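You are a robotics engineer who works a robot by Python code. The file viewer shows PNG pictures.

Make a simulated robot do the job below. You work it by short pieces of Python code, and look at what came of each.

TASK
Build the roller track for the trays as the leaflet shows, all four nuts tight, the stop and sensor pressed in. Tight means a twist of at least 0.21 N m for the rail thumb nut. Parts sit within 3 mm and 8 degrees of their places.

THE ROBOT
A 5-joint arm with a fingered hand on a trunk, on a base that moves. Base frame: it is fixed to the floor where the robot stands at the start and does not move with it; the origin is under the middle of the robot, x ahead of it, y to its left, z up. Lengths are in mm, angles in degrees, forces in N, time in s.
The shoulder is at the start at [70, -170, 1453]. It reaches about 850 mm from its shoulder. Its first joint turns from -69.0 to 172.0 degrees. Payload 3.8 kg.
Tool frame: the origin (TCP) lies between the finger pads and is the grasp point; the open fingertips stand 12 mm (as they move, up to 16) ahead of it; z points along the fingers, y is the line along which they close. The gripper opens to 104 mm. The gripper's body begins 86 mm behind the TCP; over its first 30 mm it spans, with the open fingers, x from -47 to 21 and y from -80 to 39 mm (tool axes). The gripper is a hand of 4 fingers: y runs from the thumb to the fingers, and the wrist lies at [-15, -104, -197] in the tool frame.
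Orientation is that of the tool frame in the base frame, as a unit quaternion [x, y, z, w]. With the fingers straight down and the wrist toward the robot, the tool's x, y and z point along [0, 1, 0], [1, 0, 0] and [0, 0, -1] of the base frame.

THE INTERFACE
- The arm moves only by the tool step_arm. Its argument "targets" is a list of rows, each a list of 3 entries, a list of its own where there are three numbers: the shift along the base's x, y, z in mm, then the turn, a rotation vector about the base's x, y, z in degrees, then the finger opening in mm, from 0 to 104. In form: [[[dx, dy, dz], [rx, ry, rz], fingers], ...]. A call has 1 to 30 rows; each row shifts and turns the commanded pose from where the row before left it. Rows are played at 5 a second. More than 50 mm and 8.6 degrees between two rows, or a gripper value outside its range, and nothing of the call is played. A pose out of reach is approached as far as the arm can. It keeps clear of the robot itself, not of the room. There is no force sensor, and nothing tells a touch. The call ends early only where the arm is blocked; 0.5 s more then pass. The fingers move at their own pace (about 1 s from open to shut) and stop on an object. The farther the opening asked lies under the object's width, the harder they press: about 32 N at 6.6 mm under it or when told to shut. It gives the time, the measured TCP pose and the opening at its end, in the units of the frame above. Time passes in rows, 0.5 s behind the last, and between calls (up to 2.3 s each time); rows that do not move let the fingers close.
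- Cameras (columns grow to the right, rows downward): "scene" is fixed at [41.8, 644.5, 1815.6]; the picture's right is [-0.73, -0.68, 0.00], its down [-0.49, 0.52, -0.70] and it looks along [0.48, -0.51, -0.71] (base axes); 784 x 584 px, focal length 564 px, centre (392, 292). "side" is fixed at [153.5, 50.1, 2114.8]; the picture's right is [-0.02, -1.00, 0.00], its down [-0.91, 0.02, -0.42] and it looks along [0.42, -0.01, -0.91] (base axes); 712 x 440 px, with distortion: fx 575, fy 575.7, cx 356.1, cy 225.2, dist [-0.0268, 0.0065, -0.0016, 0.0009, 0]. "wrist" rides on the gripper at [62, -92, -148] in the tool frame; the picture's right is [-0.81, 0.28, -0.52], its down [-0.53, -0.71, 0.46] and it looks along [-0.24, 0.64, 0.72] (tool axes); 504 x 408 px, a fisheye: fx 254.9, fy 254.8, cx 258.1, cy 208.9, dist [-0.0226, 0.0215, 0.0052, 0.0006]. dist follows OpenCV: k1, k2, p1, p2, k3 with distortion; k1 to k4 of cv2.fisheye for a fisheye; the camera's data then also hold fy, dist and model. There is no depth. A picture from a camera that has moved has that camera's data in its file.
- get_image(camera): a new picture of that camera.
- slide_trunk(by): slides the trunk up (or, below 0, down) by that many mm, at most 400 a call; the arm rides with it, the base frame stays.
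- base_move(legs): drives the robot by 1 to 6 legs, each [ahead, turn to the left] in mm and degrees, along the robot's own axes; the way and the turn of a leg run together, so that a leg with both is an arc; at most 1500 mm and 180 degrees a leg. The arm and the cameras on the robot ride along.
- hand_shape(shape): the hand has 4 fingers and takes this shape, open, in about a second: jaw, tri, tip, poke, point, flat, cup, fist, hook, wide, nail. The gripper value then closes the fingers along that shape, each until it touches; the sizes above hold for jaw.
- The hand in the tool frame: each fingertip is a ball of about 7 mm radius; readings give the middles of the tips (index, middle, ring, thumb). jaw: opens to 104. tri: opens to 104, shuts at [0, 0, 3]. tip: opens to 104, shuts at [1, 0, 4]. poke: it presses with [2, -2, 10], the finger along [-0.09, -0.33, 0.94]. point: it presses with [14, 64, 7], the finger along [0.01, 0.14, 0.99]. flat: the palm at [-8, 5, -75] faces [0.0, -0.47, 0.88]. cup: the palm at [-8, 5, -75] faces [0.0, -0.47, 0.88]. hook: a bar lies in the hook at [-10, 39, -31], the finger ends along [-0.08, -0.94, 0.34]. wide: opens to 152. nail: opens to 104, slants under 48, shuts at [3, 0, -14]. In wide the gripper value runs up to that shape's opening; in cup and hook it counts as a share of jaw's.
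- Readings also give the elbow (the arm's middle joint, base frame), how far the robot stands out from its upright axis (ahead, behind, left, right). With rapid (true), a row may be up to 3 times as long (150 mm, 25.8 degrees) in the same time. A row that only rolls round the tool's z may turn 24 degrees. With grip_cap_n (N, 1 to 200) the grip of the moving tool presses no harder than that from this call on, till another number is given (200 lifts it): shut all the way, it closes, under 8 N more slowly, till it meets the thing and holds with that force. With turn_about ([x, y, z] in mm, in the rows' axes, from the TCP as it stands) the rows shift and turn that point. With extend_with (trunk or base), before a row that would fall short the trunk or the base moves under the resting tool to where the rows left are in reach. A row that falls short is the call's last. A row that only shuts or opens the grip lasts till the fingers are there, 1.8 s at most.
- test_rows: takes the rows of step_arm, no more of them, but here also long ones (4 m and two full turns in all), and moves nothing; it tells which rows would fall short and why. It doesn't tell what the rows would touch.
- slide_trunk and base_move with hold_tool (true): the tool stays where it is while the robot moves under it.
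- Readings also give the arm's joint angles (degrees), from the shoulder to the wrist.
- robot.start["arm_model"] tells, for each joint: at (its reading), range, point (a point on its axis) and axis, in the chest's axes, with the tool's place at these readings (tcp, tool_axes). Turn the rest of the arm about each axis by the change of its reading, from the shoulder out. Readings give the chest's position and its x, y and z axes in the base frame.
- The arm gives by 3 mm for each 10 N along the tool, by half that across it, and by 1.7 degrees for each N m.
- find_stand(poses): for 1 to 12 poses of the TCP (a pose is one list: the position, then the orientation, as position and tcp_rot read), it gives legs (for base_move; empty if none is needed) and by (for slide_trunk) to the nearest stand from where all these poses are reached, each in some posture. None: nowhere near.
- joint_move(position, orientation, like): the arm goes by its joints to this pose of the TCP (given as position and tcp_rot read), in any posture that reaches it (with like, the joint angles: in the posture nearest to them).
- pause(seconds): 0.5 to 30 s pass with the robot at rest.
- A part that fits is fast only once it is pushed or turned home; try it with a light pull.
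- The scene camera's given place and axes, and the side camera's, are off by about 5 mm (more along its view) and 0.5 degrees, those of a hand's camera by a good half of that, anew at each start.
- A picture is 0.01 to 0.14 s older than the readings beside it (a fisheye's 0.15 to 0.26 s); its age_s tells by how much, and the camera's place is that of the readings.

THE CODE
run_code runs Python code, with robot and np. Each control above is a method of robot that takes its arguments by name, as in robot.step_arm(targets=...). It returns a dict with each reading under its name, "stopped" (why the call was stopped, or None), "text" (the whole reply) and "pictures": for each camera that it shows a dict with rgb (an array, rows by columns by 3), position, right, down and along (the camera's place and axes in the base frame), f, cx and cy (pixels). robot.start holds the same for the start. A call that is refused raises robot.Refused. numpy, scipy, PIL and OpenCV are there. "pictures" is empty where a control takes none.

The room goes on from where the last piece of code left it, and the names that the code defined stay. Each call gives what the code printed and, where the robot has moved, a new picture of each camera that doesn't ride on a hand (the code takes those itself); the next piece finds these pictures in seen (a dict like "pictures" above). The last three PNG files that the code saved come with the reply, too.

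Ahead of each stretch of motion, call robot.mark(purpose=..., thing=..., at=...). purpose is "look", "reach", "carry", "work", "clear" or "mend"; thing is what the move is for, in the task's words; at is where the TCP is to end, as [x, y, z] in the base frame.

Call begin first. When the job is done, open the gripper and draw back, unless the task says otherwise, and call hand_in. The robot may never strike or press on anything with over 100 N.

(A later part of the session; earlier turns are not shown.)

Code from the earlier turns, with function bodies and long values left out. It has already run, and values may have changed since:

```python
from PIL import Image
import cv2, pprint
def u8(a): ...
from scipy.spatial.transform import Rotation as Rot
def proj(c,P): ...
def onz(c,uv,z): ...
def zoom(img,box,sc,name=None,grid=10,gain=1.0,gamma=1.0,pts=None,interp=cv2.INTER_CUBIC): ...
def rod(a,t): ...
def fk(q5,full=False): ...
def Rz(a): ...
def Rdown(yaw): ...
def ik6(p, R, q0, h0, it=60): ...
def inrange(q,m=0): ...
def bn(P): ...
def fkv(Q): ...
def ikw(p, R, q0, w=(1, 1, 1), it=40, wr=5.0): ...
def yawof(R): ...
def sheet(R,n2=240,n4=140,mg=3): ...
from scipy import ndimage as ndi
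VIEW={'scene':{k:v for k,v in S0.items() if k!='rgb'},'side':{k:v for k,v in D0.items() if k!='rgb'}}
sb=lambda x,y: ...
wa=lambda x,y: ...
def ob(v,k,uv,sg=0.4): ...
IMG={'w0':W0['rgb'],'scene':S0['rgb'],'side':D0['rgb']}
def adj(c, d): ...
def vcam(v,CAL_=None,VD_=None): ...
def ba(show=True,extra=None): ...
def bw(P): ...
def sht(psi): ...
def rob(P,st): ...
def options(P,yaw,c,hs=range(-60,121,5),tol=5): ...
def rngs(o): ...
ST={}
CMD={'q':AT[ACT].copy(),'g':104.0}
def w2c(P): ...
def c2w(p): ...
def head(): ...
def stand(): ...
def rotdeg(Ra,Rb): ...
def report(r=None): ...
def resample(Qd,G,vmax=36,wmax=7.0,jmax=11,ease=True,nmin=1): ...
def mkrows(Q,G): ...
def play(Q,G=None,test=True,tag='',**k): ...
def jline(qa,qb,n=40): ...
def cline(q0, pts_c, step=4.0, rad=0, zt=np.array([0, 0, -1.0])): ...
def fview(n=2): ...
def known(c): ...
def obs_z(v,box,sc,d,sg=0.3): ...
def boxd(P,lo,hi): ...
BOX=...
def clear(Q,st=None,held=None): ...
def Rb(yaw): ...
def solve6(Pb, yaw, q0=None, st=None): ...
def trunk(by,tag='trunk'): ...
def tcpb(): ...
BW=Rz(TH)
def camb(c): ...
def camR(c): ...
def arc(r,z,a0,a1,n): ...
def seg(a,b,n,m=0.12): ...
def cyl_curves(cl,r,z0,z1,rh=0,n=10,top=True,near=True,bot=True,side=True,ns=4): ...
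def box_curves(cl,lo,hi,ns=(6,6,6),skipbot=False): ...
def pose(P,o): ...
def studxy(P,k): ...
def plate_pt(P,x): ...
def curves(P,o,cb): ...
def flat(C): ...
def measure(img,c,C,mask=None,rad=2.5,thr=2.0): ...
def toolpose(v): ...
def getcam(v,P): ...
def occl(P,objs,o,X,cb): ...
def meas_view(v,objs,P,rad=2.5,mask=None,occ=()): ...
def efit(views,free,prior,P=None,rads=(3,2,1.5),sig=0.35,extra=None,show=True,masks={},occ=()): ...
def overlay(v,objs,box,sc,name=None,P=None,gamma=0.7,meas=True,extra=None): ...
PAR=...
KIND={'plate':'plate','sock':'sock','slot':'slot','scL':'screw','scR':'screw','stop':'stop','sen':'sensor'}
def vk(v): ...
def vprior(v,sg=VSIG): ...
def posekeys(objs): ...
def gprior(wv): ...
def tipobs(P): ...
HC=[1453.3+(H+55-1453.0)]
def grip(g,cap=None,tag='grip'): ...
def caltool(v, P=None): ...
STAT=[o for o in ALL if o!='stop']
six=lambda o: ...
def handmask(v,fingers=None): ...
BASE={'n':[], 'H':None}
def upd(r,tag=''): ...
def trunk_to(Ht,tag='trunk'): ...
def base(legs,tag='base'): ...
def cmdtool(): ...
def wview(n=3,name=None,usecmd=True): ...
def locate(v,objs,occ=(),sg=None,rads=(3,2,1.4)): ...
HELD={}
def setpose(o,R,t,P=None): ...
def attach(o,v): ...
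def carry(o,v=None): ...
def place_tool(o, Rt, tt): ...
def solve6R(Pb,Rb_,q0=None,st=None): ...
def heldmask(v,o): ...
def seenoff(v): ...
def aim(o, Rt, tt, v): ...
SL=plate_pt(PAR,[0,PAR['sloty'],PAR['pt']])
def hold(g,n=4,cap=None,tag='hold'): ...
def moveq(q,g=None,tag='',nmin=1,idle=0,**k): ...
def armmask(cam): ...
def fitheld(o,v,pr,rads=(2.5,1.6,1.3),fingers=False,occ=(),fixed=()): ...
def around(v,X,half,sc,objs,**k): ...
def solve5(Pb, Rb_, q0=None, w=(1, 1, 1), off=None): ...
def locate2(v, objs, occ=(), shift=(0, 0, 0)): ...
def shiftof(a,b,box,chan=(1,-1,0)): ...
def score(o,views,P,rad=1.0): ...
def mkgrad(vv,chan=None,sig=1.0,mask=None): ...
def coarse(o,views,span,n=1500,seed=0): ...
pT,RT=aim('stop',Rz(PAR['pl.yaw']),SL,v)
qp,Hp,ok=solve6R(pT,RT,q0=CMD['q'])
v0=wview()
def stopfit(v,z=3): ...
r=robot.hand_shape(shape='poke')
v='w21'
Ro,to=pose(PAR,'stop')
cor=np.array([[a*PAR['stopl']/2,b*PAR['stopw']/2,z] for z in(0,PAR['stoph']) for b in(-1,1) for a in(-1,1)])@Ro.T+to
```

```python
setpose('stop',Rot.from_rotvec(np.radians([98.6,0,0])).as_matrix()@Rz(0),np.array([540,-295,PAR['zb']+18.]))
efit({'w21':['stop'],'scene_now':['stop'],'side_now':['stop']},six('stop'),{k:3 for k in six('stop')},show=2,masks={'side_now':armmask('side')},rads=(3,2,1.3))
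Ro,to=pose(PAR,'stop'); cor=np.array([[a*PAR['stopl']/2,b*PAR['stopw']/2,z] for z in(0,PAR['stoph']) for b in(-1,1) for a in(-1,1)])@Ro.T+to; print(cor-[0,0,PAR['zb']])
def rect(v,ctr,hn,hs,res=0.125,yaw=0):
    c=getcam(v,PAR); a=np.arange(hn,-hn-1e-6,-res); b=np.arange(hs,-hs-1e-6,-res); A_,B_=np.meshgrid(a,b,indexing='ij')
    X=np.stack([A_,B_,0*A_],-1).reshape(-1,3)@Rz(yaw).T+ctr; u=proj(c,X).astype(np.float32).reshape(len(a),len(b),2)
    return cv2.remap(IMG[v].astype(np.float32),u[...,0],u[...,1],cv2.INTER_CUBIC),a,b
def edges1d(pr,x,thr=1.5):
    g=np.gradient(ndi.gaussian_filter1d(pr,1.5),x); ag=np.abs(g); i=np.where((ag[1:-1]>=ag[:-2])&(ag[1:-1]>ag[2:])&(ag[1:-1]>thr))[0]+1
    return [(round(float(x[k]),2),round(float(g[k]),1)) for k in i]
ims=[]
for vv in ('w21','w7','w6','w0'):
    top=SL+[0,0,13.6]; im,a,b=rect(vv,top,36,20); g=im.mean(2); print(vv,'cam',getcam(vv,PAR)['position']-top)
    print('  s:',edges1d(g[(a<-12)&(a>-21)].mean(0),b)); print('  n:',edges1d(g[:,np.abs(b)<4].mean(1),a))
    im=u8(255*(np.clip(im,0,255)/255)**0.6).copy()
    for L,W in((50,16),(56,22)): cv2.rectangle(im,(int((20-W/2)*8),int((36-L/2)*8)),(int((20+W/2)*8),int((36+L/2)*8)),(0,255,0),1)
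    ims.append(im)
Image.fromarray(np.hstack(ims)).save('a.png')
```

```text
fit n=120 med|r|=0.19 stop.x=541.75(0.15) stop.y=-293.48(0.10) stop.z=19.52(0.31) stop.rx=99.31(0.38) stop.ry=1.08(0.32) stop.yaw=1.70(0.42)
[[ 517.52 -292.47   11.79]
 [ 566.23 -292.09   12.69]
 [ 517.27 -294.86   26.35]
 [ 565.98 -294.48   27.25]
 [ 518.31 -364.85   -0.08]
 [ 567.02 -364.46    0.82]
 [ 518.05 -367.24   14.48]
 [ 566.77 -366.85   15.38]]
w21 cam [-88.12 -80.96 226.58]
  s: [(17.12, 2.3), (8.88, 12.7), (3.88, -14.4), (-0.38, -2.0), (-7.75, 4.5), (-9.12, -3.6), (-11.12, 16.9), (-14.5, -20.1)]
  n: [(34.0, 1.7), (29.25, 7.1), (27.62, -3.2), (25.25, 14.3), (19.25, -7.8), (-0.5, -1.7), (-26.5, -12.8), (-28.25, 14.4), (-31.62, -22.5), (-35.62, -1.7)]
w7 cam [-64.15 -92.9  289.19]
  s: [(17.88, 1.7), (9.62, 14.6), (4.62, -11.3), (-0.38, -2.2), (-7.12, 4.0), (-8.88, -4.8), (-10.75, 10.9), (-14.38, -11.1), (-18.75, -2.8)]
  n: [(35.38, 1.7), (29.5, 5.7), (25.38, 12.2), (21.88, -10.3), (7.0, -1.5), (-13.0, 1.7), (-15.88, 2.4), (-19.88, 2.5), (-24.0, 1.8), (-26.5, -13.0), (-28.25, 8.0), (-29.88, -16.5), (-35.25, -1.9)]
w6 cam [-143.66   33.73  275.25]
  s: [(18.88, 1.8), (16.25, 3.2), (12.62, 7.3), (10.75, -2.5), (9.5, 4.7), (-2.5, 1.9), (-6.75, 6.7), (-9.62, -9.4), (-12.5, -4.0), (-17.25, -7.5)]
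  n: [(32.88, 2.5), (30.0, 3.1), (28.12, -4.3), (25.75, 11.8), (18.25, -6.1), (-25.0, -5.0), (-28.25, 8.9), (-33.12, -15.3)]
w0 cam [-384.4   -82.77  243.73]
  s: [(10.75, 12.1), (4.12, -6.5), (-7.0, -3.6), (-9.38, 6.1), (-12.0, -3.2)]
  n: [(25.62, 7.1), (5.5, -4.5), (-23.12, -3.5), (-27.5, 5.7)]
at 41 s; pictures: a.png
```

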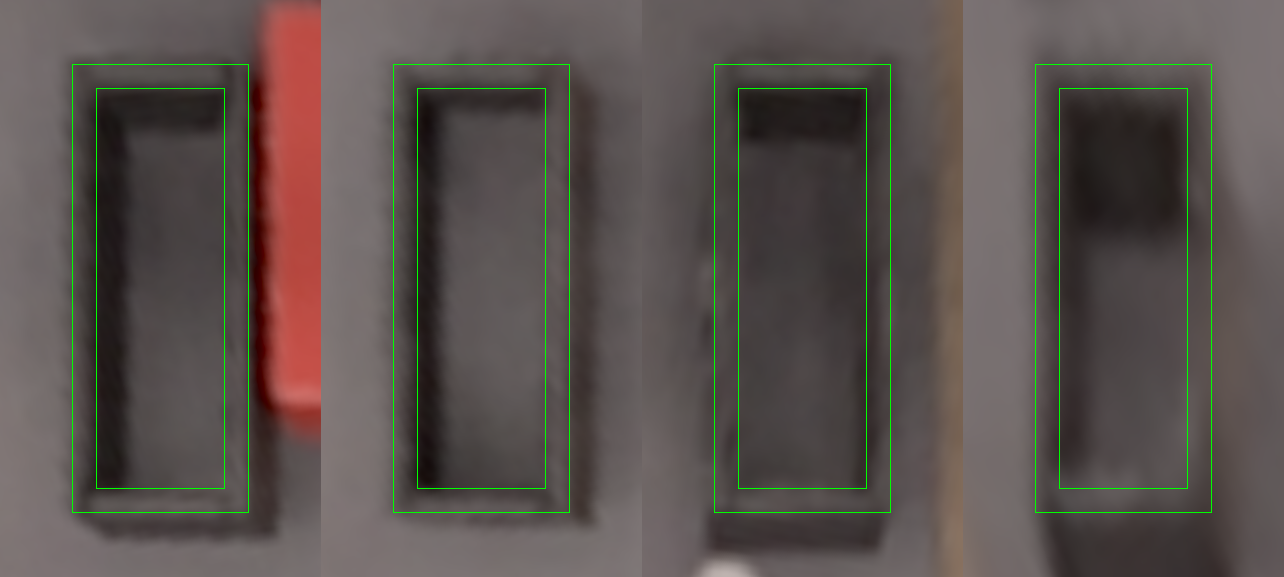

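```python
PAR.update({'slotL':56.6,'slotW':22.4,'slotl':50.4,'slotw':16.4,'sloth':13.6})
def Rx_(a): return rod(np.array([1.,0,0]),np.radians(a))
def Ry_(a): return rod(np.array([0,1.,0]),np.radians(a))
def solveall(Pb,Rb_,st=None,tol=12):
    st_=stand() if st is None else st
    R=Rz(-st_[2])@Rb_; pr=rob(Pb,st_); Q=sheet(R@Rz(0.013),n2=200,n4=90,mg=2)
    if len(Q)==0: return []
    p=fkv(Q)[0]; d=np.hypot(*(p[:,:2]-pr[:2]).T); out=[]
    for i in np.argsort(d)[:200]:
        if d[i]>tol: break
        if any(np.abs(Q[i]-o[0]).max()<15 for o in out): continue
        q,h,ok=ik6(pr,R,Q[i],Pb[2]-p[i,2])
        if ok and inrange(q,2) and 1000<h<1488 and not any(np.abs(q-o[0]).max()<3 for o in out): out.append((q,h))
    return out
Ro,to=pose(PAR,'stop'); PIN=to+Ro@[0,0,PAR['stoph']-13]; print(PIN)
for tau in (0,10,20,25):
    R=Rx_(tau)@Rdown(0.5); print('pick',tau,[(q.round(),round(h)) for q,h in solveall(PIN-R@[0,0,3.5],R)])
for tau in (-50,-65,-78):
    for yw in (-20,0,20,40,60):
        R=Rz(yw)@Rx_(tau)@Rdown(0)
        for P_ in ([532,-280,932],[532,-150,931]):
            o=solveall(np.array(P_,float),R)
            if o: print('put',tau,yw,P_,[(q.round(),round(h)) for q,h in o])
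```

```text
[ 542.4  -353.02  870.87]
pick 0 [(array([-54., 100., 108., -22., 105.]), 1294)]
pick 10 [(array([-52.,  95., 101.,  -8., 106.]), 1296)]
pick 20 [(array([-50.,  91.,  95.,   6., 109.]), 1288)]
pick 25 [(array([-48.,  90.,  92.,  13., 111.]), 1281)]
put -50 60 [532, -280, 932] [(array([-36.,  50., 113., -15., -17.]), 1381)]
put -65 60 [532, -150, 931] [(array([-29.,  11., 114., -14., -64.]), 1389)]
at 41 s; pictures: none, as the robot has not moved
```

```python
src=r'''
def handpts(g,shape=None):
    shape=shape or ST['shape']; y=g/2+7.7; C=[]
    xs={'jaw':[6,-11,-27.5],'tri':[8,-9],'tip':[1],'poke':[]}.get(shape,[6,-11,-27.5])
    for i,kx in enumerate((12,-8,-27)):
        if i<len(xs): x=xs[i]; ch=[((x,y,3.5),7.3),((x*.8+kx*.2,y*.8+16,-9),8.5),((x*.5+kx*.5,y*.45+38,-28),9.5),((kx,45,-65),11)]
        elif shape=='poke' and i==0: ch=[((2,1,4),7.3),((5,10,-10),8.5),((8,25,-28),9.5),((kx,45,-65),11)]
        else: ch=[((kx,-5,-48),7.5),((kx,8,-33),8.5),((kx,30,-32),9.5),((kx,45,-65),11)]
        C.append(ch)
    C.append([((0,-y,3),8.2),((0,-y*.9-12,-10),9.5),((0,-.7*y-20,-28),10.5),((0,-.3*y-38,-58),14),((0,-50,-100),19)] if shape!='poke' else [((12,1,-39),8.2),((15,-30,-55),12),((0,-50,-100),19)])
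    C+=[[((8,35,-72),15),((8,-25,-115),17)],[((-32,35,-72),15),((-32,-25,-115),17)],[((62,-92,-148),24),((20,-95,-175),15)]]
    P=[];Rr=[]
    for ch in C:
        for (a,ra),(b,rb) in zip(ch[:-1],ch[1:]):
            for t in np.linspace(0,1,5): P.append(np.array(a)*(1-t)+np.array(b)*t); Rr.append(ra*(1-t)+rb*t)
    return np.array(P),np.array(Rr)
def objdist(o,X):
    P=PAR; k=KIND[o]; R,t=pose(P,'pl' if k in('plate','stud','sock','slot','screw') else o)
    if k=='stud': t=t+R@studxy(P,o[2:])
    if k=='sock': t=t+R@[0,P['socky'],0]
    if k=='slot': t=t+R@[0,P['sloty'],0]
    L=(X-t)@R
    cy={'stud':(P['sr'],P['pt']+P['sh']),'sock':(P['sockR'],P['pt']+P['sockh']),'sensor':(P['senr'],P['senh']),'spacer':(P['spr'],P['sph']),'nut':(P['nutr'],P['nuth'])}
    if k in cy: r,h=cy[k]; return np.hypot(np.maximum(0,np.hypot(L[...,0],L[...,1])-r),np.maximum(0,np.maximum(L[...,2]-h,-L[...,2])))
    if k=='roller': return np.hypot(np.maximum(0,np.hypot(L[...,1],L[...,2])-P['rolr']),np.maximum(0,np.abs(L[...,0])-P['rolL']/2))
    if k=='screw': return np.full(X.shape[:-1],99.)
    h={'plate':(P['pw']/2,200.3,P['pt']),'slot':(P['slotL']/2,P['slotW']/2,P['pt']+P['sloth']),'stop':(P['stopl']/2,P['stopw']/2,P['stoph'])}.get(k) or (P[k+'W']/2,P[k+'L']/2,P[k+'H'])
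    return boxd(L,np.array([-h[0],-h[1],0]),np.array(h))
def hclear(Q,G,st=None,skip=(),shape=None,lim=15):
    st=stand() if st is None else np.array(st,float); Q=np.atleast_2d(Q); G=np.broadcast_to(G,len(Q)); st=np.broadcast_to(st,(len(Q),4)); p,R,_,_=fkv(Q); X=[]
    for i in range(len(Q)):
        P_,rr=handpts(G[i],shape); X.append((p[i]+P_@R[i].T)@Rz(st[i,2]).T+[st[i,0],st[i,1],st[i,3]])
    X=np.array(X); out={o:float((objdist(o,X)-rr).min()) for o in KIND if o not in skip}; out['bench']=float((X[...,2]-rr-PAR['zb']).min())
    return {k:round(v,1) for k,v in out.items() if v<lim}
def shape(sh):
    r=robot.hand_shape(shape=sh); upd(r,sh); CMD['g']=104. if sh!='poke' else 0.; print(sh,ST['grip_width'],ST['fingertips']); return r
def rebase(v):
    # take the offset seen in view v into the chest's place
    dp,dR=seenoff(v); d=BW@dp; ST['pc']=ST['pc']+[d[0],d[1],0]; BASE['fix']=True; p,R=VIEW[v]['cmd']; VIEW[v]['cmd']=(p+[dp[0],dp[1],0],R)
'''
exec(src); open('lib3.py','w').write(src)
# rollers from the start pictures
for nm,(a,b) in {'rF1':((443,148),(563,520)),'rF2':((590,120),(718,490)),'rF3':((742,95),(874,459)),'rN1':((597,622),(729,1030)),'rN2':((754,590),(893,998)),'rN3':((910,560),(1052,962))}.items():
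    c=getcam('side',PAR); A_=onz(c,sb(*a),PAR['zb']+14.5); B_=onz(c,sb(*b),PAR['zb']+14.5); KIND[nm]='roller'; m=(A_+B_)/2
    PAR.update({nm+'.x':m[0],nm+'.y':m[1],nm+'.z':14.5,nm+'.yaw':0.}); print(nm,m,np.linalg.norm(A_-B_))
rebase('w21')
R=Rx_(15)@Rdown(0.5); Pp=PIN-R@[0,0,3.5]+[0,0,0.5]
(qk,Hk),=solveall(Pp,R); print(qk,Hk)
Qd=jline(CMD['q'],qk); print([bn(c2w(x)).round() for x in fkv(Qd)[0][::6]])
Gd=np.linspace(104,66,len(Qd))
print(hclear(Qd,Gd,shape='tip',lim=30),clear(Qd),'at grasp',hclear(qk,66,np.r_[stand()[:3],Hk],shape='tip',lim=30))
```

```text
rF1 [ 698.43 -412.9   875.61] 127.3007928392342
rF2 [ 698.77 -460.62  875.61] 127.56520203722621
rF3 [ 698.57 -509.46  875.61] 126.2681921598002
rN1 [ 537.82 -412.5   875.61] 127.14762741980864
rN2 [ 537.97 -461.01  875.61] 128.0039223816782
rN3 [ 538.55 -509.13  875.61] 126.89959753576612
[-50.64  92.38  97.97  -0.51 107.27] 1295.487076739363
[array([ 529., -278.,  968.]), array([ 532., -289.,  960.]), array([ 535., -301.,  953.]), array([ 538., -312.,  945.]), array([ 540., -324.,  938.]), array([ 542., -336.,  931.]), array([ 542., -348.,  924.])]
{'stFR': 9.0} {'bench': 77} at grasp {'stop': 8.1, 'rN1': 11.6, 'bench': 2.4}
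at 41 s; pictures: none, as the robot has not moved
```

```python
robot.mark(purpose='mend',thing='stop',at=bw(Pp).round().tolist())
shape('tip')
assert all(t[2]<-25 for t in ST['fingertips'][1:3])
Gd=np.interp(np.linspace(0,1,len(Qd)),[0,.35,1],[104,66,66]); print(hclear(Qd,Gd,lim=30))
Q,G=resample(Qd,Gd); play(Q,G,tag='over fallen stop')
trunk_to(Hk+20)
v=wview(); fview(); print(ST['fingertips'])
STAT=[o for o in KIND if o!='stop' and o[0]!='r']
locate(v,STAT,occ=['stop'])
efit({v:['stop'],'w21':['stop'],'scene_now':['stop']},six('stop'),{k:2 for k in six('stop')},show=2,masks={'scene_now':armmask('scene')},rads=(3,2,1.3))
Image.fromarray(np.hstack([around(v,PIN+[0,15,0],100,4,['stop','slot']),around('scene_now',PIN+[0,0,40],50,8,['stop'])])).save('a.png')
```

```text
tip 96.0 [[0.2, 53.2, 4.3], [-8.9, -3.1, -46.1], [-25.5, -6.8, -55.7], [0.3, -57.0, 2.0]]
{'stFR': 16.0}
t 45.0 stand [  94.11   36.35    7.67 1340.97] tcp(b) [ 543.61 -353.81  921.3 ] yaw(b) 0.2 grip 66.3 | read-cmd [1.22 0.12 1.06] [-0.13  0.08  0.23] dq [ 0.14  0.12  0.43 -0.39  0.23]
t 46.0 stand [  94.11   36.35    7.67 1315.49] tcp(b) [ 542.77 -352.84  896.6 ] yaw(b) 0.4 grip 66.3 | read-cmd [0.38 1.09 1.84] [-0.19 -0.01  0.06] dq [ 0.24  0.12  0.43 -0.49  0.13]
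[[0.5, 39.6, 4.0], [-9.4, -4.6, -47.2], [-25.4, -6.5, -54.6], [0.2, -41.3, 3.3]]
w22 n {'plate': 26, 'slot': 63, 'scR': 10, 'stFR': 27, 'stNR': 30, 'sp2': 50, 'n2': 41, 'sp3': 51, 'n3': 42, 'sp4': 48, 'n4': 44, 'y1': 37, 'y2': 82, 'g1': 52} 
   seen tcp [ 544.   -351.92  895.16] seen-cmd [1.6 2.  0.4] [ 0.16 -0.08  0.08] sd [0.13 0.11 0.12 0.02 0.02 0.01]
fit n=158 med|r|=0.14 stop.x=541.82(0.13) stop.y=-293.54(0.07) stop.z=19.64(0.28) stop.rx=99.73(0.31) stop.ry=1.19(0.27) stop.yaw=1.72(0.30)
at 46 s; pictures: scene, side, a.png
```

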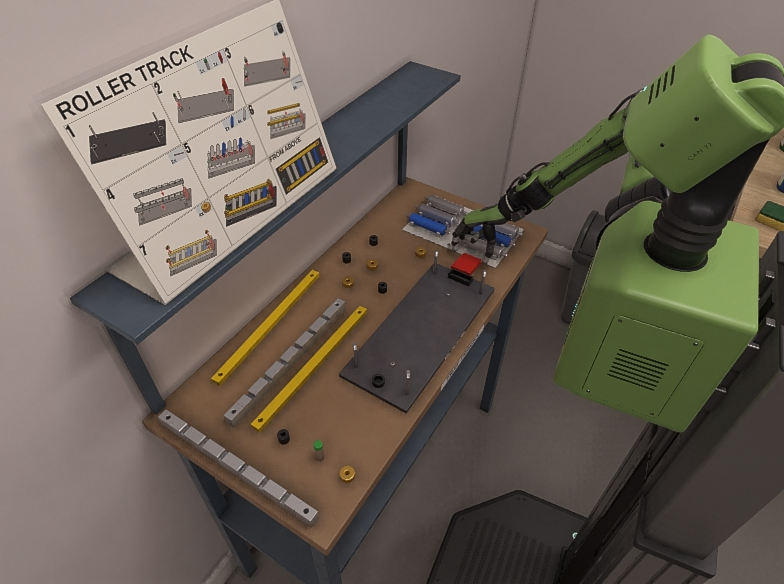

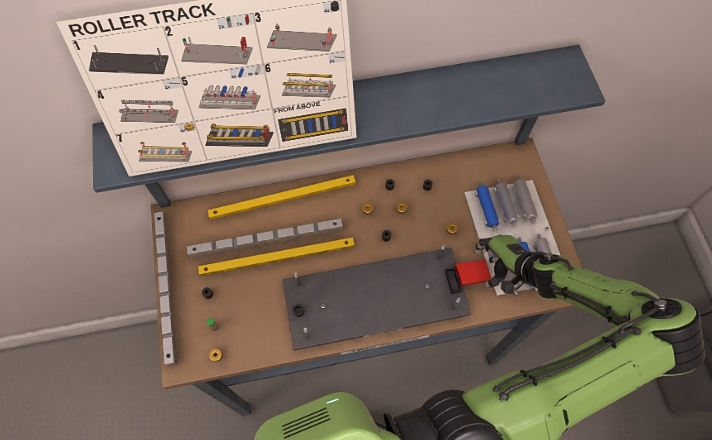

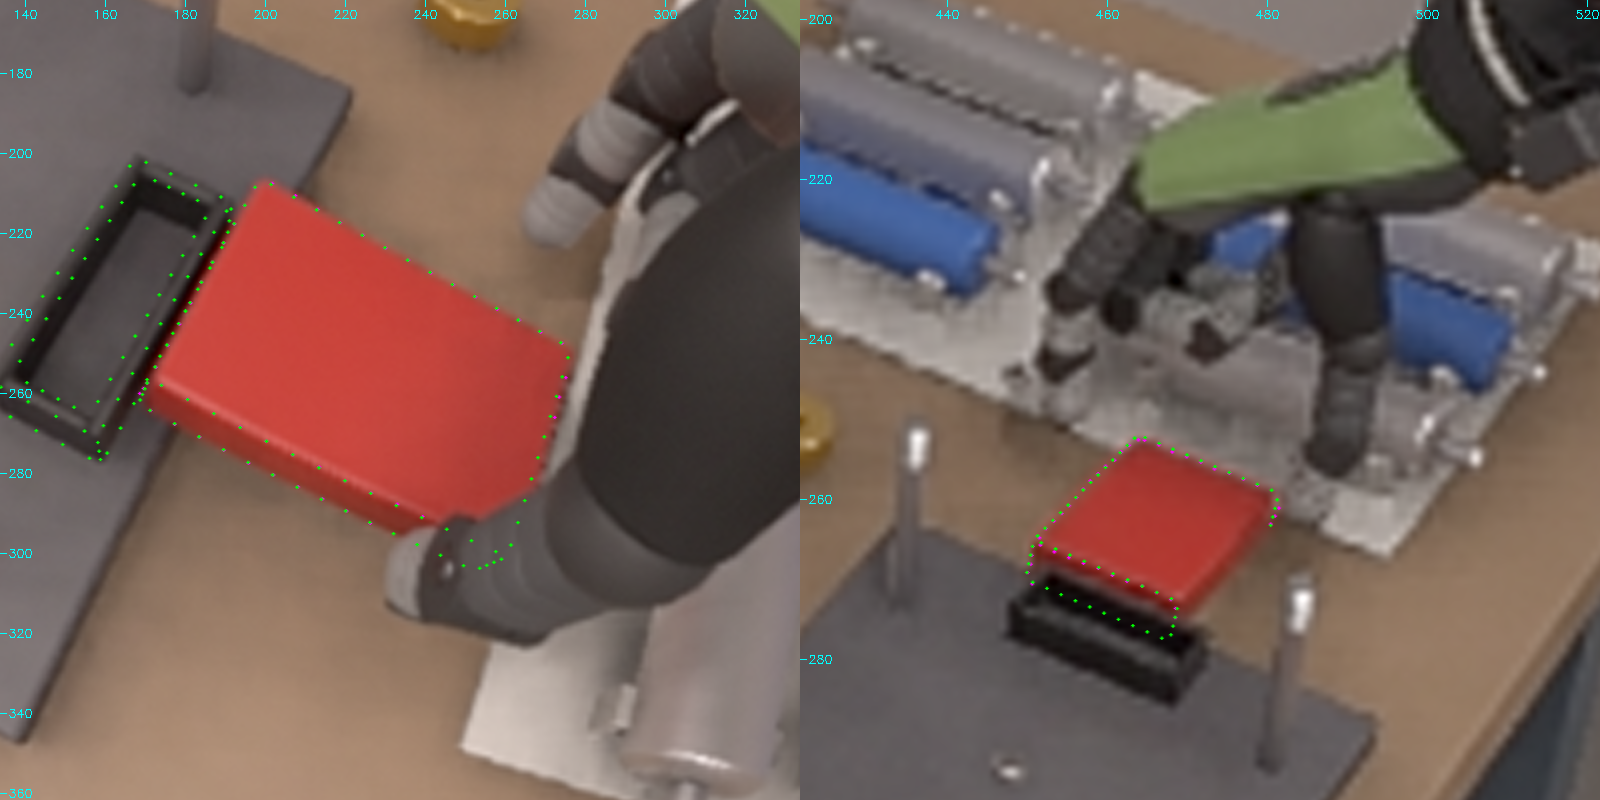

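```python
trunk_to(Hk)
assert abs(ST['p'][2]-c2w(CMD['p'])[2])<3.5
grip(0,4); hold(0,2)
assert 42<ST['grip_width']<51
va=wview(); locate(va,STAT,occ=['stop']); fitheld('stop',va,{k:1 for k in('x','y','z','rx','ry','yaw')},fingers=False); attach('stop',va)
trunk_to(Hk+68)
v=wview(); fview(); print(ST['fingertips']); locate(v,STAT,occ=['stop']); carry('stop',v)
Image.fromarray(np.hstack([around(v,PIN+[0,15,60],100,4,['stop']),around('scene_now',PIN+[0,0,60],50,8,['stop'])])).save('a.png')
```

```text
t 47.0 stand [  94.11   36.35    7.67 1295.49] tcp(b) [ 541.56 -354.45  876.8 ] yaw(b) 0.4 grip 66.3 | read-cmd [-0.83 -0.52  2.04] [-0.19 -0.01  0.06] dq [ 0.14 -0.08  0.43 -0.49 -0.07]
t 48.7 stand [  94.11   36.35    7.67 1295.49] tcp(b) [ 541.6  -354.76  876.4 ] yaw(b) 0.4 grip 46.3 | read-cmd [-0.79 -0.83  1.64] [-0.19 -0.01  0.06] dq [ 0.14 -0.18  0.43 -0.49 -0.07]
tips [[-0.3, 27.1, 3.8], [-8.7, -3.3, -51.9], [-25.0, -6.8, -59.6], [0.0, -34.7, 3.2]]
t 49.2 stand [  94.11   36.35    7.67 1295.49] tcp(b) [ 541.6  -354.76  876.4 ] yaw(b) 0.4 grip 46.2 | read-cmd [-0.79 -0.83  1.64] [-0.19 -0.01  0.06] dq [ 0.14 -0.08  0.43 -0.49 -0.07]
tips [[-0.3, 27.1, 3.8], [-9.7, -2.6, -54.4], [-24.7, -6.7, -61.7], [0.0, -34.7, 3.2]]
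w23 n {'plate': 24, 'slot': 63, 'scR': 10, 'stFR': 27, 'stNR': 30, 'sp2': 51, 'n2': 36, 'sp3': 48, 'n3': 29, 'sp4': 51, 'n4': 39, 'y1': 35, 'y2': 42, 'g1': 28} 
   seen tcp [ 542.85 -352.12  875.94] seen-cmd [0.46 1.81 1.17] [ 0.09 -0.13  0.07] sd [0.12 0.09 0.11 0.02 0.02 0.02]
fit n=47 med|r|=0.07 stop.x=541.27(0.27) stop.y=-293.97(0.12) stop.z=19.59(0.48) stop.rx=100.23(0.43) stop.ry=0.35(0.40) stop.yaw=1.43(0.41)
held stop origin in tool [57.39 -1.   10.53] axis z in tool [-57.09  -0.4   -4.85] x-axis angle 90.30
t 50.6 stand [  94.11   36.35    7.67 1363.49] tcp(b) [ 542.82 -353.67  943.1 ] yaw(b) 0.4 grip 46.0 | read-cmd [0.43 0.26 0.34] [-0.19 -0.01  0.06] dq [ 0.14  0.02  0.43 -0.49  0.03]
[[-0.3, 27.1, 3.8], [-9.7, -2.6, -54.4], [-24.7, -6.7, -61.7], [0.0, -34.7, 3.2]]
w24 n {'plate': 27, 'slot': 41, 'scR': 10, 'stFL': 9, 'stFR': 30, 'stNR': 31, 'sp2': 50, 'n2': 38, 'sp3': 47, 'n3': 43, 'sp4': 50, 'n4': 44, 'y1': 42, 'y2': 116, 'g1': 89} 
   seen tcp [ 542.46 -351.96  944.77] seen-cmd [0.07 1.97 2.01] [ 0.06 -0.1   0.11] sd [0.15 0.16 0.14 0.03 0.02 0.01]
at 51 s; pictures: scene, side, a.png
```

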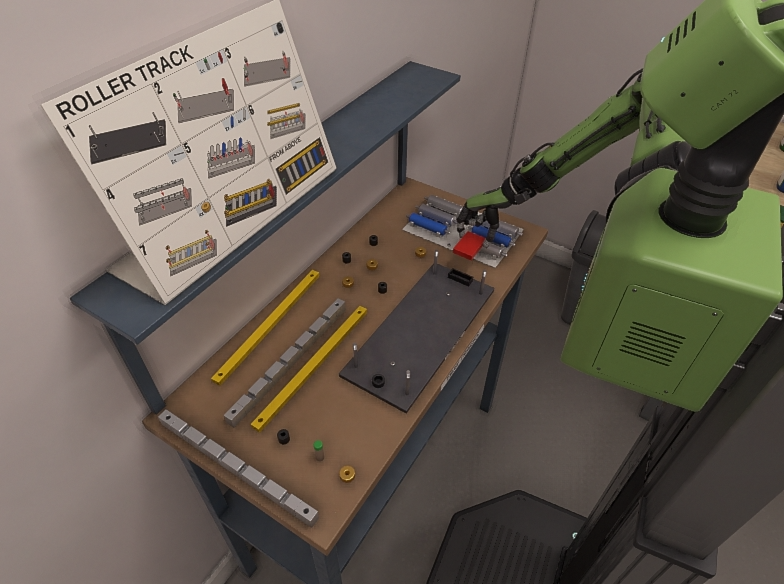

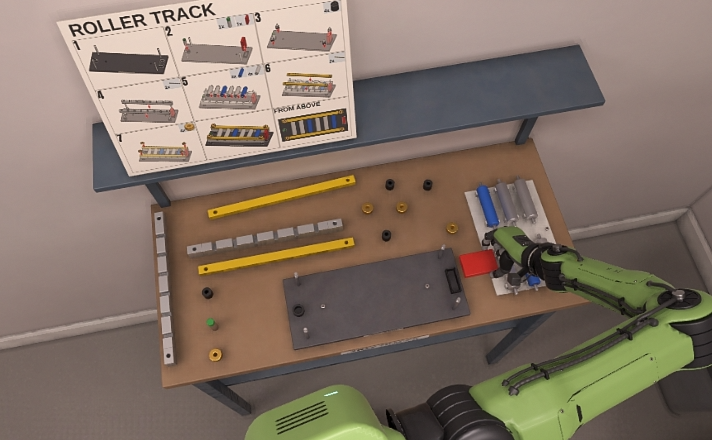

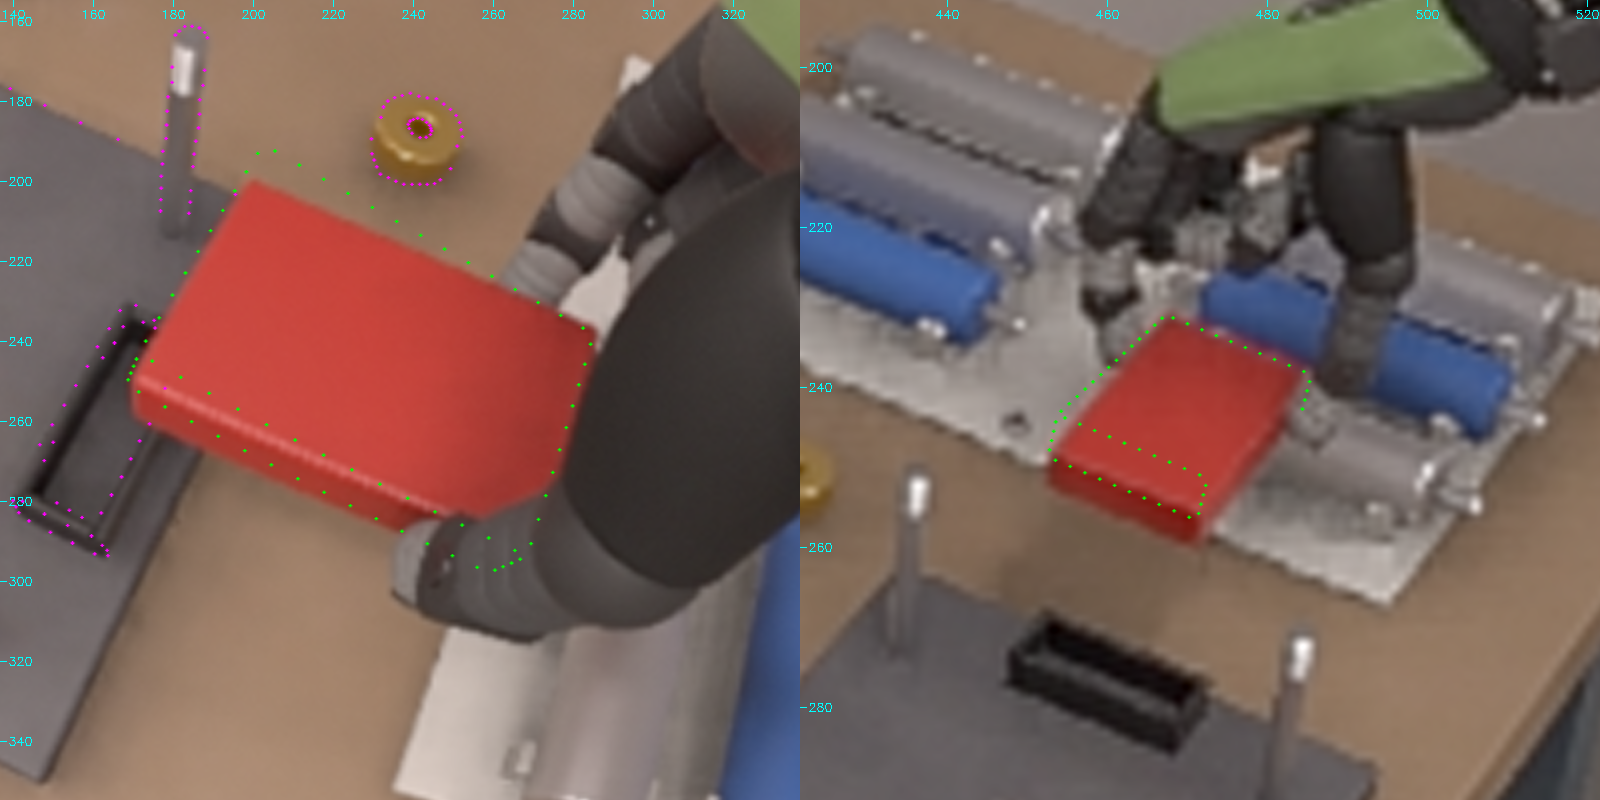

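```python
def refit_swing(v,rng_=(-5,105)):
    mkgrad(v,(1,-1,0),1.3,handmask(v,False)); mkgrad('scene_now',(1,-1,0),0.8,armmask('scene'))
    p,R=caltool(v); pin=p+R@[0,-1,3.3]; best=None
    for a in np.arange(*rng_,2.):
        Ro=Rz(yawof(R))@Rx_(a); setpose('stop',Ro,pin-Ro@[0,0,PINH[0]]); s_=score('stop',[v,'scene_now'],PAR)
        if best is None or s_>best[0]: best=(s_,a)
    Ro=Rz(yawof(R))@Rx_(best[1]); setpose('stop',Ro,pin-Ro@[0,0,PINH[0]]); print('swing',best)
    fitheld('stop',v,{k:2.5 for k in('x','y','z','rx','ry','yaw')},rads=(4,2.5,1.4),fixed=['scene','side']); attach('stop',v)
    Ro,to=pose(PAR,'stop'); print('pinch in the stop',Ro.T@(pin-to),'tilt from upright %.1f'%np.degrees(np.arccos(Ro[2,2])))
PINH=[58.]
refit_swing(v)
hold(0,5,2)
v=wview(); fview(); locate(v,STAT,occ=['stop']); refit_swing(v)
Image.fromarray(np.hstack([around(v,PIN+[0,15,55],80,4,['stop']),around('scene_now',PIN+[0,0,60],40,8,['stop'])])).save('a.png')
```

```text
swing (np.float32(3.4711056), np.float64(85.0))
fit n=48 med|r|=0.08 stop.x=540.67(0.34) stop.y=-293.68(0.15) stop.z=77.31(0.63) stop.rx=88.84(0.59) stop.ry=-0.01(0.48) stop.yaw=0.67(0.43)
fit n=114 med|r|=0.16 stop.x=541.16(0.15) stop.y=-293.53(0.08) stop.z=76.33(0.25) stop.rx=88.25(0.37) stop.ry=-0.38(0.33) stop.yaw=0.73(0.33)
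   n {'w24': 48, 'scene_now': 46, 'side_now': 20}
held stop origin in tool [54.53 -0.74 22.26] axis z in tool [-54.84  -0.83 -16.58] x-axis angle 90.58
pinch in the stop [ 0.6   2.37 57.68] tilt from upright 88.2
t 51.7 stand [  94.11   36.35    7.67 1363.49] tcp(b) [ 543.04 -353.6   943.5 ] yaw(b) 0.4 grip 44.5 | read-cmd [0.64 0.32 0.74] [-0.19 -0.01  0.06] dq [ 0.14  0.12  0.43 -0.49  0.13]
tips [[-0.3, 27.1, 3.8], [-9.0, -2.2, -51.8], [-24.6, -6.2, -60.5], [-1.1, -33.9, 3.1]]
w25 n {'plate': 27, 'slot': 38, 'scR': 10, 'stFL': 8, 'stFR': 30, 'stNR': 30, 'sp2': 50, 'n2': 37, 'sp3': 50, 'n3': 41, 'sp4': 50, 'n4': 43, 'y1': 42, 'y2': 118, 'g1': 86} 
   seen tcp [ 543.43 -352.11  944.13] seen-cmd [1.04 1.82 1.37] [ 0.08 -0.05  0.09] sd [0.16 0.17 0.14 0.03 0.03 0.01]
swing (np.float32(2.5355468), np.float64(43.0))
fit n=54 med|r|=0.14 stop.x=540.14(0.20) stop.y=-313.04(0.11) stop.z=35.96(0.39) stop.rx=45.31(0.23) stop.ry=1.14(0.29) stop.yaw=1.97(0.31)
fit n=85 med|r|=0.15 stop.x=540.21(0.17) stop.y=-313.00(0.10) stop.z=35.62(0.29) stop.rx=45.38(0.20) stop.ry=1.32(0.26) stop.yaw=2.10(0.30)
   n {'w25': 54, 'scene_now': 19, 'side_now': 12}
held stop origin in tool [25.47 -2.98 55.94] axis z in tool [-28.92   0.91 -49.46] x-axis angle 88.62
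pinch in the stop [ 1.14  4.57 58.32] tilt from upright 45.4
at 52 s; pictures: scene, side, a.png
```

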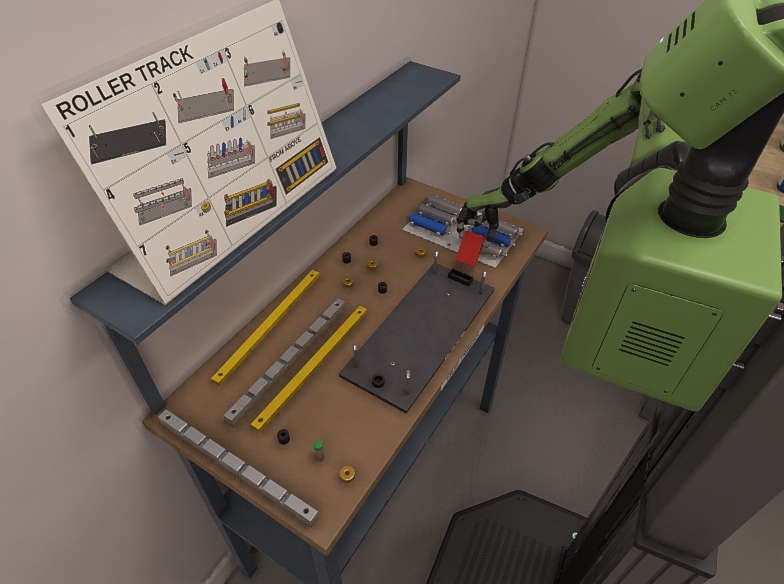

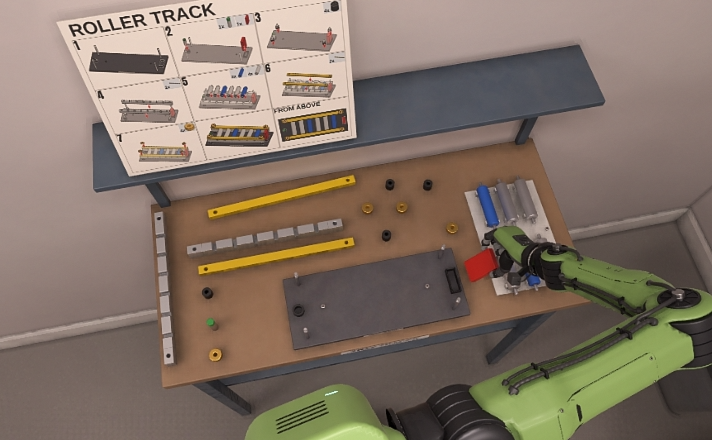

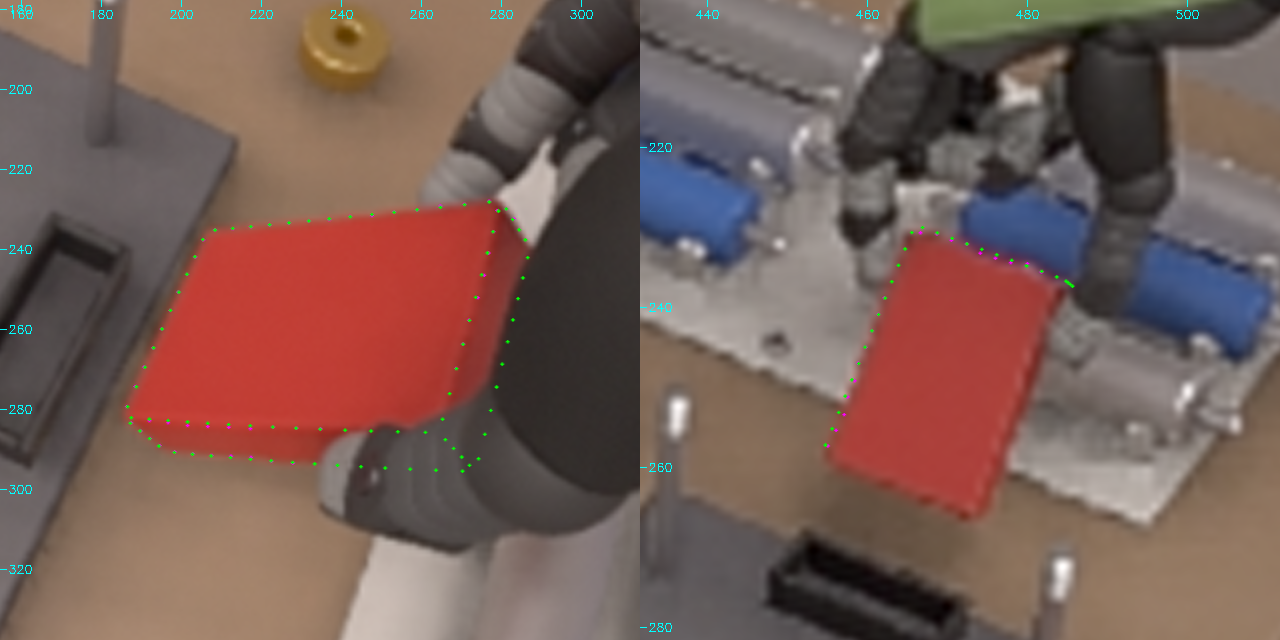

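```python
hold(0,2,6)
v=wview(); fview(); locate(v,STAT,occ=['stop']); refit_swing(v,(0,60))
pT,RT=place_tool('stop',Rz(PAR['pl.yaw']),SL+[0,0,1])
print(pT,RT[:,2],[(q.round(),round(h)) for q,h in solveall(pT,RT)])
st=stand()
for dh in (-10,-5,5,10,15,20): print(dh,[(q.round(),round(h)) for q,h in solveall(pT,RT,(st[0],st[1],st[2]+dh))])
Image.fromarray(np.hstack([around(v,PIN+[0,15,55],70,4,['stop']),around('scene_now',PIN+[0,0,60],35,8,['stop'])])).save('a.png')
```

```text
t 52.6 stand [  94.11   36.35    7.67 1363.49] tcp(b) [ 543.06 -353.51  943.5 ] yaw(b) 0.4 grip 44.4 | read-cmd [0.66 0.42 0.74] [-0.19 -0.01  0.06] dq [ 0.14  0.12  0.43 -0.49  0.13]
tips [[-0.4, 26.4, 3.8], [-8.6, -2.8, -57.0], [-25.1, -5.3, -64.6], [-0.4, -33.6, 2.6]]
w26 n {'plate': 28, 'slot': 48, 'scR': 10, 'stFL': 8, 'stFR': 31, 'stNR': 29, 'sp2': 50, 'n2': 36, 'sp3': 50, 'n3': 44, 'sp4': 50, 'n4': 44, 'y1': 42, 'y2': 116, 'g1': 87} 
   seen tcp [ 543.39 -352.14  944.07] seen-cmd [1.   1.79 1.31] [ 0.09 -0.05  0.07] sd [0.16 0.16 0.14 0.03 0.02 0.01]
swing (np.float32(2.520381), np.float64(32.0))
fit n=53 med|r|=0.16 stop.x=540.52(0.21) stop.y=-318.86(0.11) stop.z=30.88(0.46) stop.rx=38.39(0.21) stop.ry=1.15(0.31) stop.yaw=2.08(0.29)
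fit n=115 med|r|=0.09 stop.x=540.80(0.15) stop.y=-318.74(0.09) stop.z=30.28(0.26) stop.rx=38.64(0.17) stop.ry=1.54(0.28) stop.yaw=1.81(0.30)
   n {'w26': 50, 'scene_now': 24, 'side_now': 41}
held stop origin in tool [18.56 -2.44 59.55] axis z in tool [-22.91   1.22 -52.51] x-axis angle 88.81
pinch in the stop [ 0.25  5.48 59.  ] tilt from upright 38.7
[ 533.57 -273.24  933.98] [ 0.01 -0.4  -0.92] [(array([-15.,  36., 126., -80.,  20.]), 1341)]
-10 [(array([   6.,   21.,  133., -100.,   -4.]), 1246)]
-5 [(array([ -6.,  29., 129., -86.,   8.]), 1309)]
5 [(array([-23.,  45., 125., -75.,  34.]), 1357)]
10 [(array([-33.,  55., 126., -73.,  50.]), 1363)]
15 [(array([-49.,  75., 128., -72.,  78.]), 1355)]
20 []
at 53 s; pictures: scene, side, a.png
```

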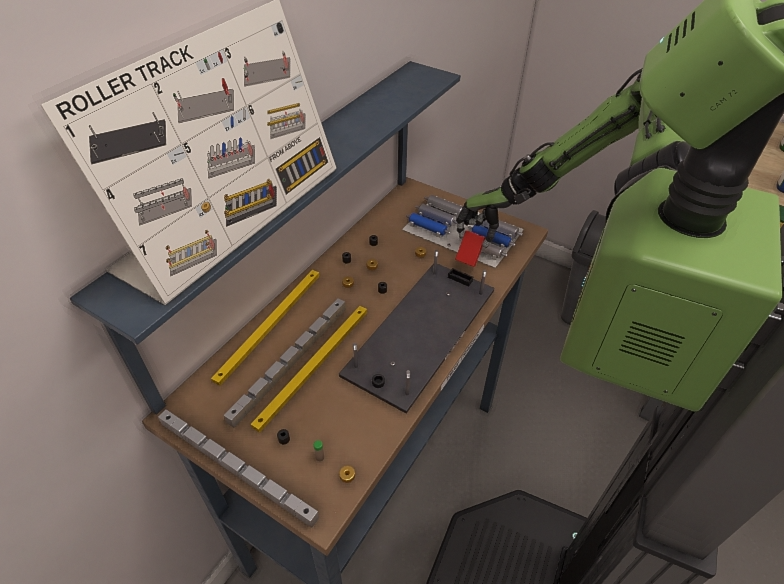

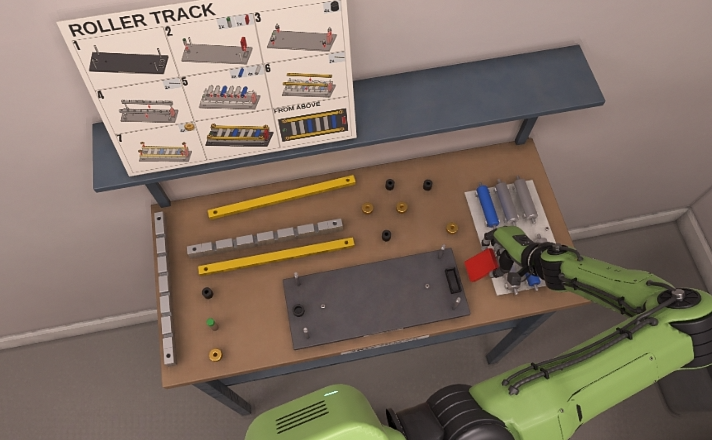

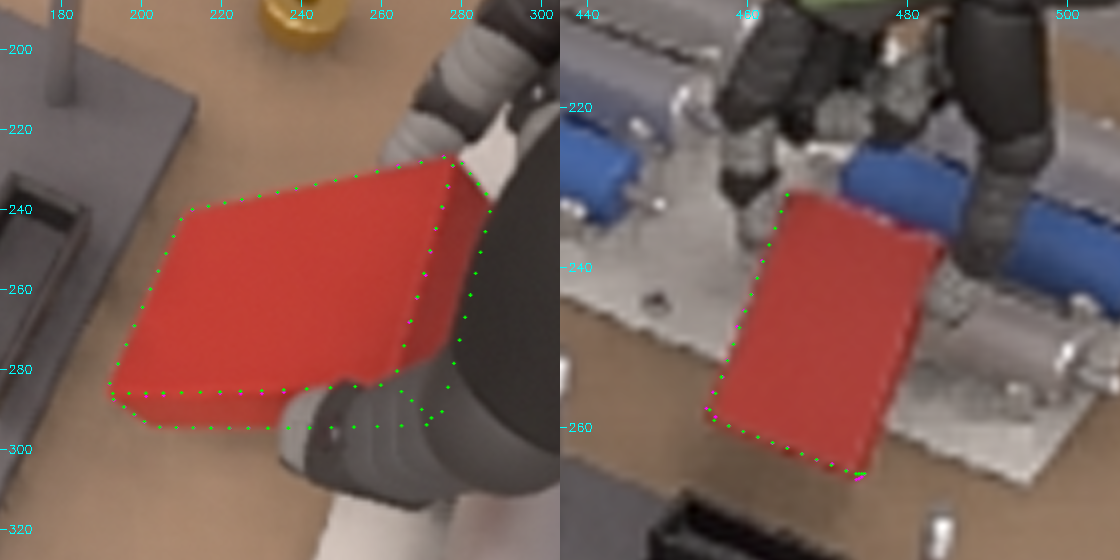

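```python
def heldpts(o):
    k=KIND[o]; P=PAR
    if k=='stop': L=[[a*P['stopl']/2,b*P['stopw']/2,z] for a in np.linspace(-1,1,5) for b in(-1,1) for z in np.linspace(0,P['stoph'],6)]
    elif k in('y','g'): L=[[a*P[k+'W']/2,b*P[k+'L']/2,z] for a in(-1,0,1) for b in np.linspace(-1,1,73) for z in(0,P[k+'H'])]
    elif k=='roller': L=[[x,r*np.cos(a),r*np.sin(a)] for x,r in [(x,P['rolr']) for x in np.linspace(-50,50,6)]+[(-64,4),(64,4)] for a in np.arange(0,6.28,.785)]
    else:
        r,h={'sensor':(P['senr'],P['senh']),'spacer':(P['spr'],P['sph']),'nut':(P['nutr'],P['nuth'])}[k]; L=[[r*np.cos(a),r*np.sin(a),z] for a in np.arange(0,6.28,.52) for z in(0,h/2,h)]
    return np.array(L)@HELD[o][0].T+HELD[o][1]
def oclear(o,Q,st=None,skip=(),lim=15):
    st=stand() if st is None else np.array(st,float); Q=np.atleast_2d(Q); st=np.broadcast_to(st,(len(Q),4)); p,R,_,_=fkv(Q); L=heldpts(o)
    X=np.array([(p[i]+L@R[i].T)@Rz(st[i,2]).T+[st[i,0],st[i,1],st[i,3]] for i in range(len(Q))])
    out={k:float(objdist(k,X).min()) for k in KIND if k!=o and k not in skip}; out['bench']=float(X[...,2].min()-PAR['zb'])
    for k in('postL','postR','wall','shelf'): out[k]=float(boxd(X,*BOX[k]).min())
    return {k:round(v,1) for k,v in out.items() if v<lim}
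pT,RT=aim('stop',Rz(PAR['pl.yaw']),SL+[0,0,1],v)
(qp,Hp),=solveall(pT,RT); Qd=jline(CMD['q'],qp)
print([bn(c2w(x)).round() for x in fkv(Qd)[0][::6]],Hp); print(hclear(Qd,46,skip=['stop']),oclear('stop',Qd),clear(Qd))
print('seated',hclear(qp,46,np.r_[stand()[:3],Hp],skip=['stop']),hclear(qp,58,np.r_[stand()[:3],Hp+5],skip=['stop']))
```

```text
[array([ 542., -354.,  943.]), array([ 551., -362.,  939.]), array([ 556., -364.,  937.]), array([ 556., -359.,  937.]), array([ 553., -345.,  938.]), array([ 546., -323.,  942.]), array([ 538., -293.,  950.])] 1340.9179779707406
{} {'plate': 11.7, 'slot': 2.1, 'bench': 8.3} {}
seated {'stFR': 3.8, 'stNR': 8.3} {'stFR': 3.2, 'stNR': 4.5}
at 53 s; pictures: none, as the robot has not moved
```

```python
def arch(Qd,h,w=(1,1,1)):
    out=[]; n=len(Qd)
    for i,q in enumerate(Qd):
        p,R=fk(q); t=i/(n-1); q2,ep,er=ikw(p+[0,0,h*np.sin(np.pi*t)],R,q,w); out.append(q2)
    return np.array(out)
Qa=arch(Qd,14); print(np.abs(np.diff(Qa,axis=0)).max(0),all(inrange(x,2) for x in Qa),hclear(Qa,46,skip=['stop']),oclear('stop',Qa,lim=30))
assert oclear('stop',Qa,lim=30).get('slot',30)>6 and np.abs(np.diff(Qa,axis=0)).max()<6
robot.mark(purpose='carry',thing='stop',at=bw(pT).round().tolist())
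Q,_=resample(Qa,None,vmax=20,wmax=4.5,jmax=8); Q=np.vstack([Q,Q[-1:],Q[-1:]]); play(Q,tag='upright')
v=wview(); fview(); print(ST['fingertips']); carry('stop',v); locate(v,STAT,occ=['stop']); carry('stop',v)
fitheld('stop',v,{k:2.5 for k in('x','y','z','rx','ry','yaw')},rads=(4,2.5,1.4),fixed=['scene','side']); attach('stop',v); print('target',SL)
Image.fromarray(np.hstack([around(v,SL+[0,0,45],70,4,['stop','slot']),around('scene_now',SL+[0,0,50],35,8,['stop']),around('side_now',SL+[0,0,50],35,8,['stop'])])).save('a.png')
```

```text
[ 1.12  1.83  7.63 17.48  2.67] True {} {'plate': 17.5, 'slot': 5.4, 'bench': 20.9}
Traceback (most recent call last):
  File "code55", line 8, in <module>
    assert oclear('stop',Qa,lim=30).get('slot',30)>6 and np.abs(np.diff(Qa,axis=0)).max()<6
           ^^^^^^^^^^^^^^^^^^^^^^^^^^^^^^^^^^^^^^^^^^^^^^^^^^^^^^^^^^^^^^^^^^^^^^^^^^^^^^^^
AssertionError
at 53 s; pictures: none, as the robot has not moved
```

```python
robot.mark(purpose='carry',thing='stop',at=bw(pT).round().tolist())
trunk_to(HC[0]+10)
Q,_=resample(Qd,None,vmax=20,wmax=4.5,jmax=8); Q=np.vstack([Q,Q[-1:]]); play(Q,tag='upright')
v=wview(); fview(); print(ST['fingertips']); carry('stop',v); locate(v,STAT,occ=['stop']); carry('stop',v)
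fitheld('stop',v,{k:2.5 for k in('x','y','z','rx','ry','yaw')},rads=(4,2.5,1.4),fixed=['scene','side']); attach('stop',v); print('target',SL)
Image.fromarray(np.hstack([around(v,SL+[0,0,45],70,4,['stop','slot']),around('scene_now',SL+[0,0,50],35,8,['stop']),around('side_now',SL+[0,0,50],35,8,['stop'])])).save('a.png')
```

```text
t 53.4 stand [  94.11   36.35    7.67 1373.49] tcp(b) [ 542.88 -353.37  952.2 ] yaw(b) 0.4 grip 44.4 | read-cmd [ 0.48  0.56 -0.56] [-0.19 -0.01  0.06] dq [ 0.14  0.02  0.43 -0.49  0.03]
t 56.7 stand [  94.11   36.35    7.67 1373.49] tcp(b) [ 532.25 -275.    966.4 ] yaw(b) -0.8 grip 44.3 | read-cmd [-0.32  0.03  1.17] [-0.1   0.13  0.08] dq [ 0.28 -0.15  0.27 -0.38 -0.09]
[[-0.4, 26.4, 3.8], [-8.5, -2.1, -58.1], [-25.4, -3.9, -66.4], [1.4, -32.4, 2.6]]
w27 n {'plate': 26, 'slot': 56, 'scR': 10, 'stFR': 27, 'stNR': 28, 'sp2': 50, 'n2': 41, 'sp3': 49, 'n3': 42, 'sp4': 49, 'n4': 14, 'y1': 34, 'y2': 30, 'g1': 29} 
   seen tcp [ 532.5  -272.97  966.01] seen-cmd [-0.07  2.06  0.77] [ 0.19 -0.29  0.09] sd [0.14 0.19 0.16 0.03 0.03 0.02]
fit n=47 med|r|=0.16 stop.x=532.56(0.25) stop.y=-275.61(0.32) stop.z=41.60(0.50) stop.rx=2.59(0.28) stop.ry=-1.71(0.35) stop.yaw=-1.85(0.40)
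fit n=75 med|r|=0.14 stop.x=532.67(0.23) stop.y=-275.75(0.30) stop.z=41.24(0.44) stop.rx=2.68(0.25) stop.ry=-1.66(0.33) stop.yaw=-1.78(0.40)
   n {'w27': 45, 'scene_now': 30, 'side_now': 0}
held stop origin in tool [22.8  -1.42 59.47] axis z in tool [-25.27  -0.17 -51.43] x-axis angle 91.06
target [ 532.37 -280.02  870.93]
at 57 s; pictures: scene, side, a.png
```

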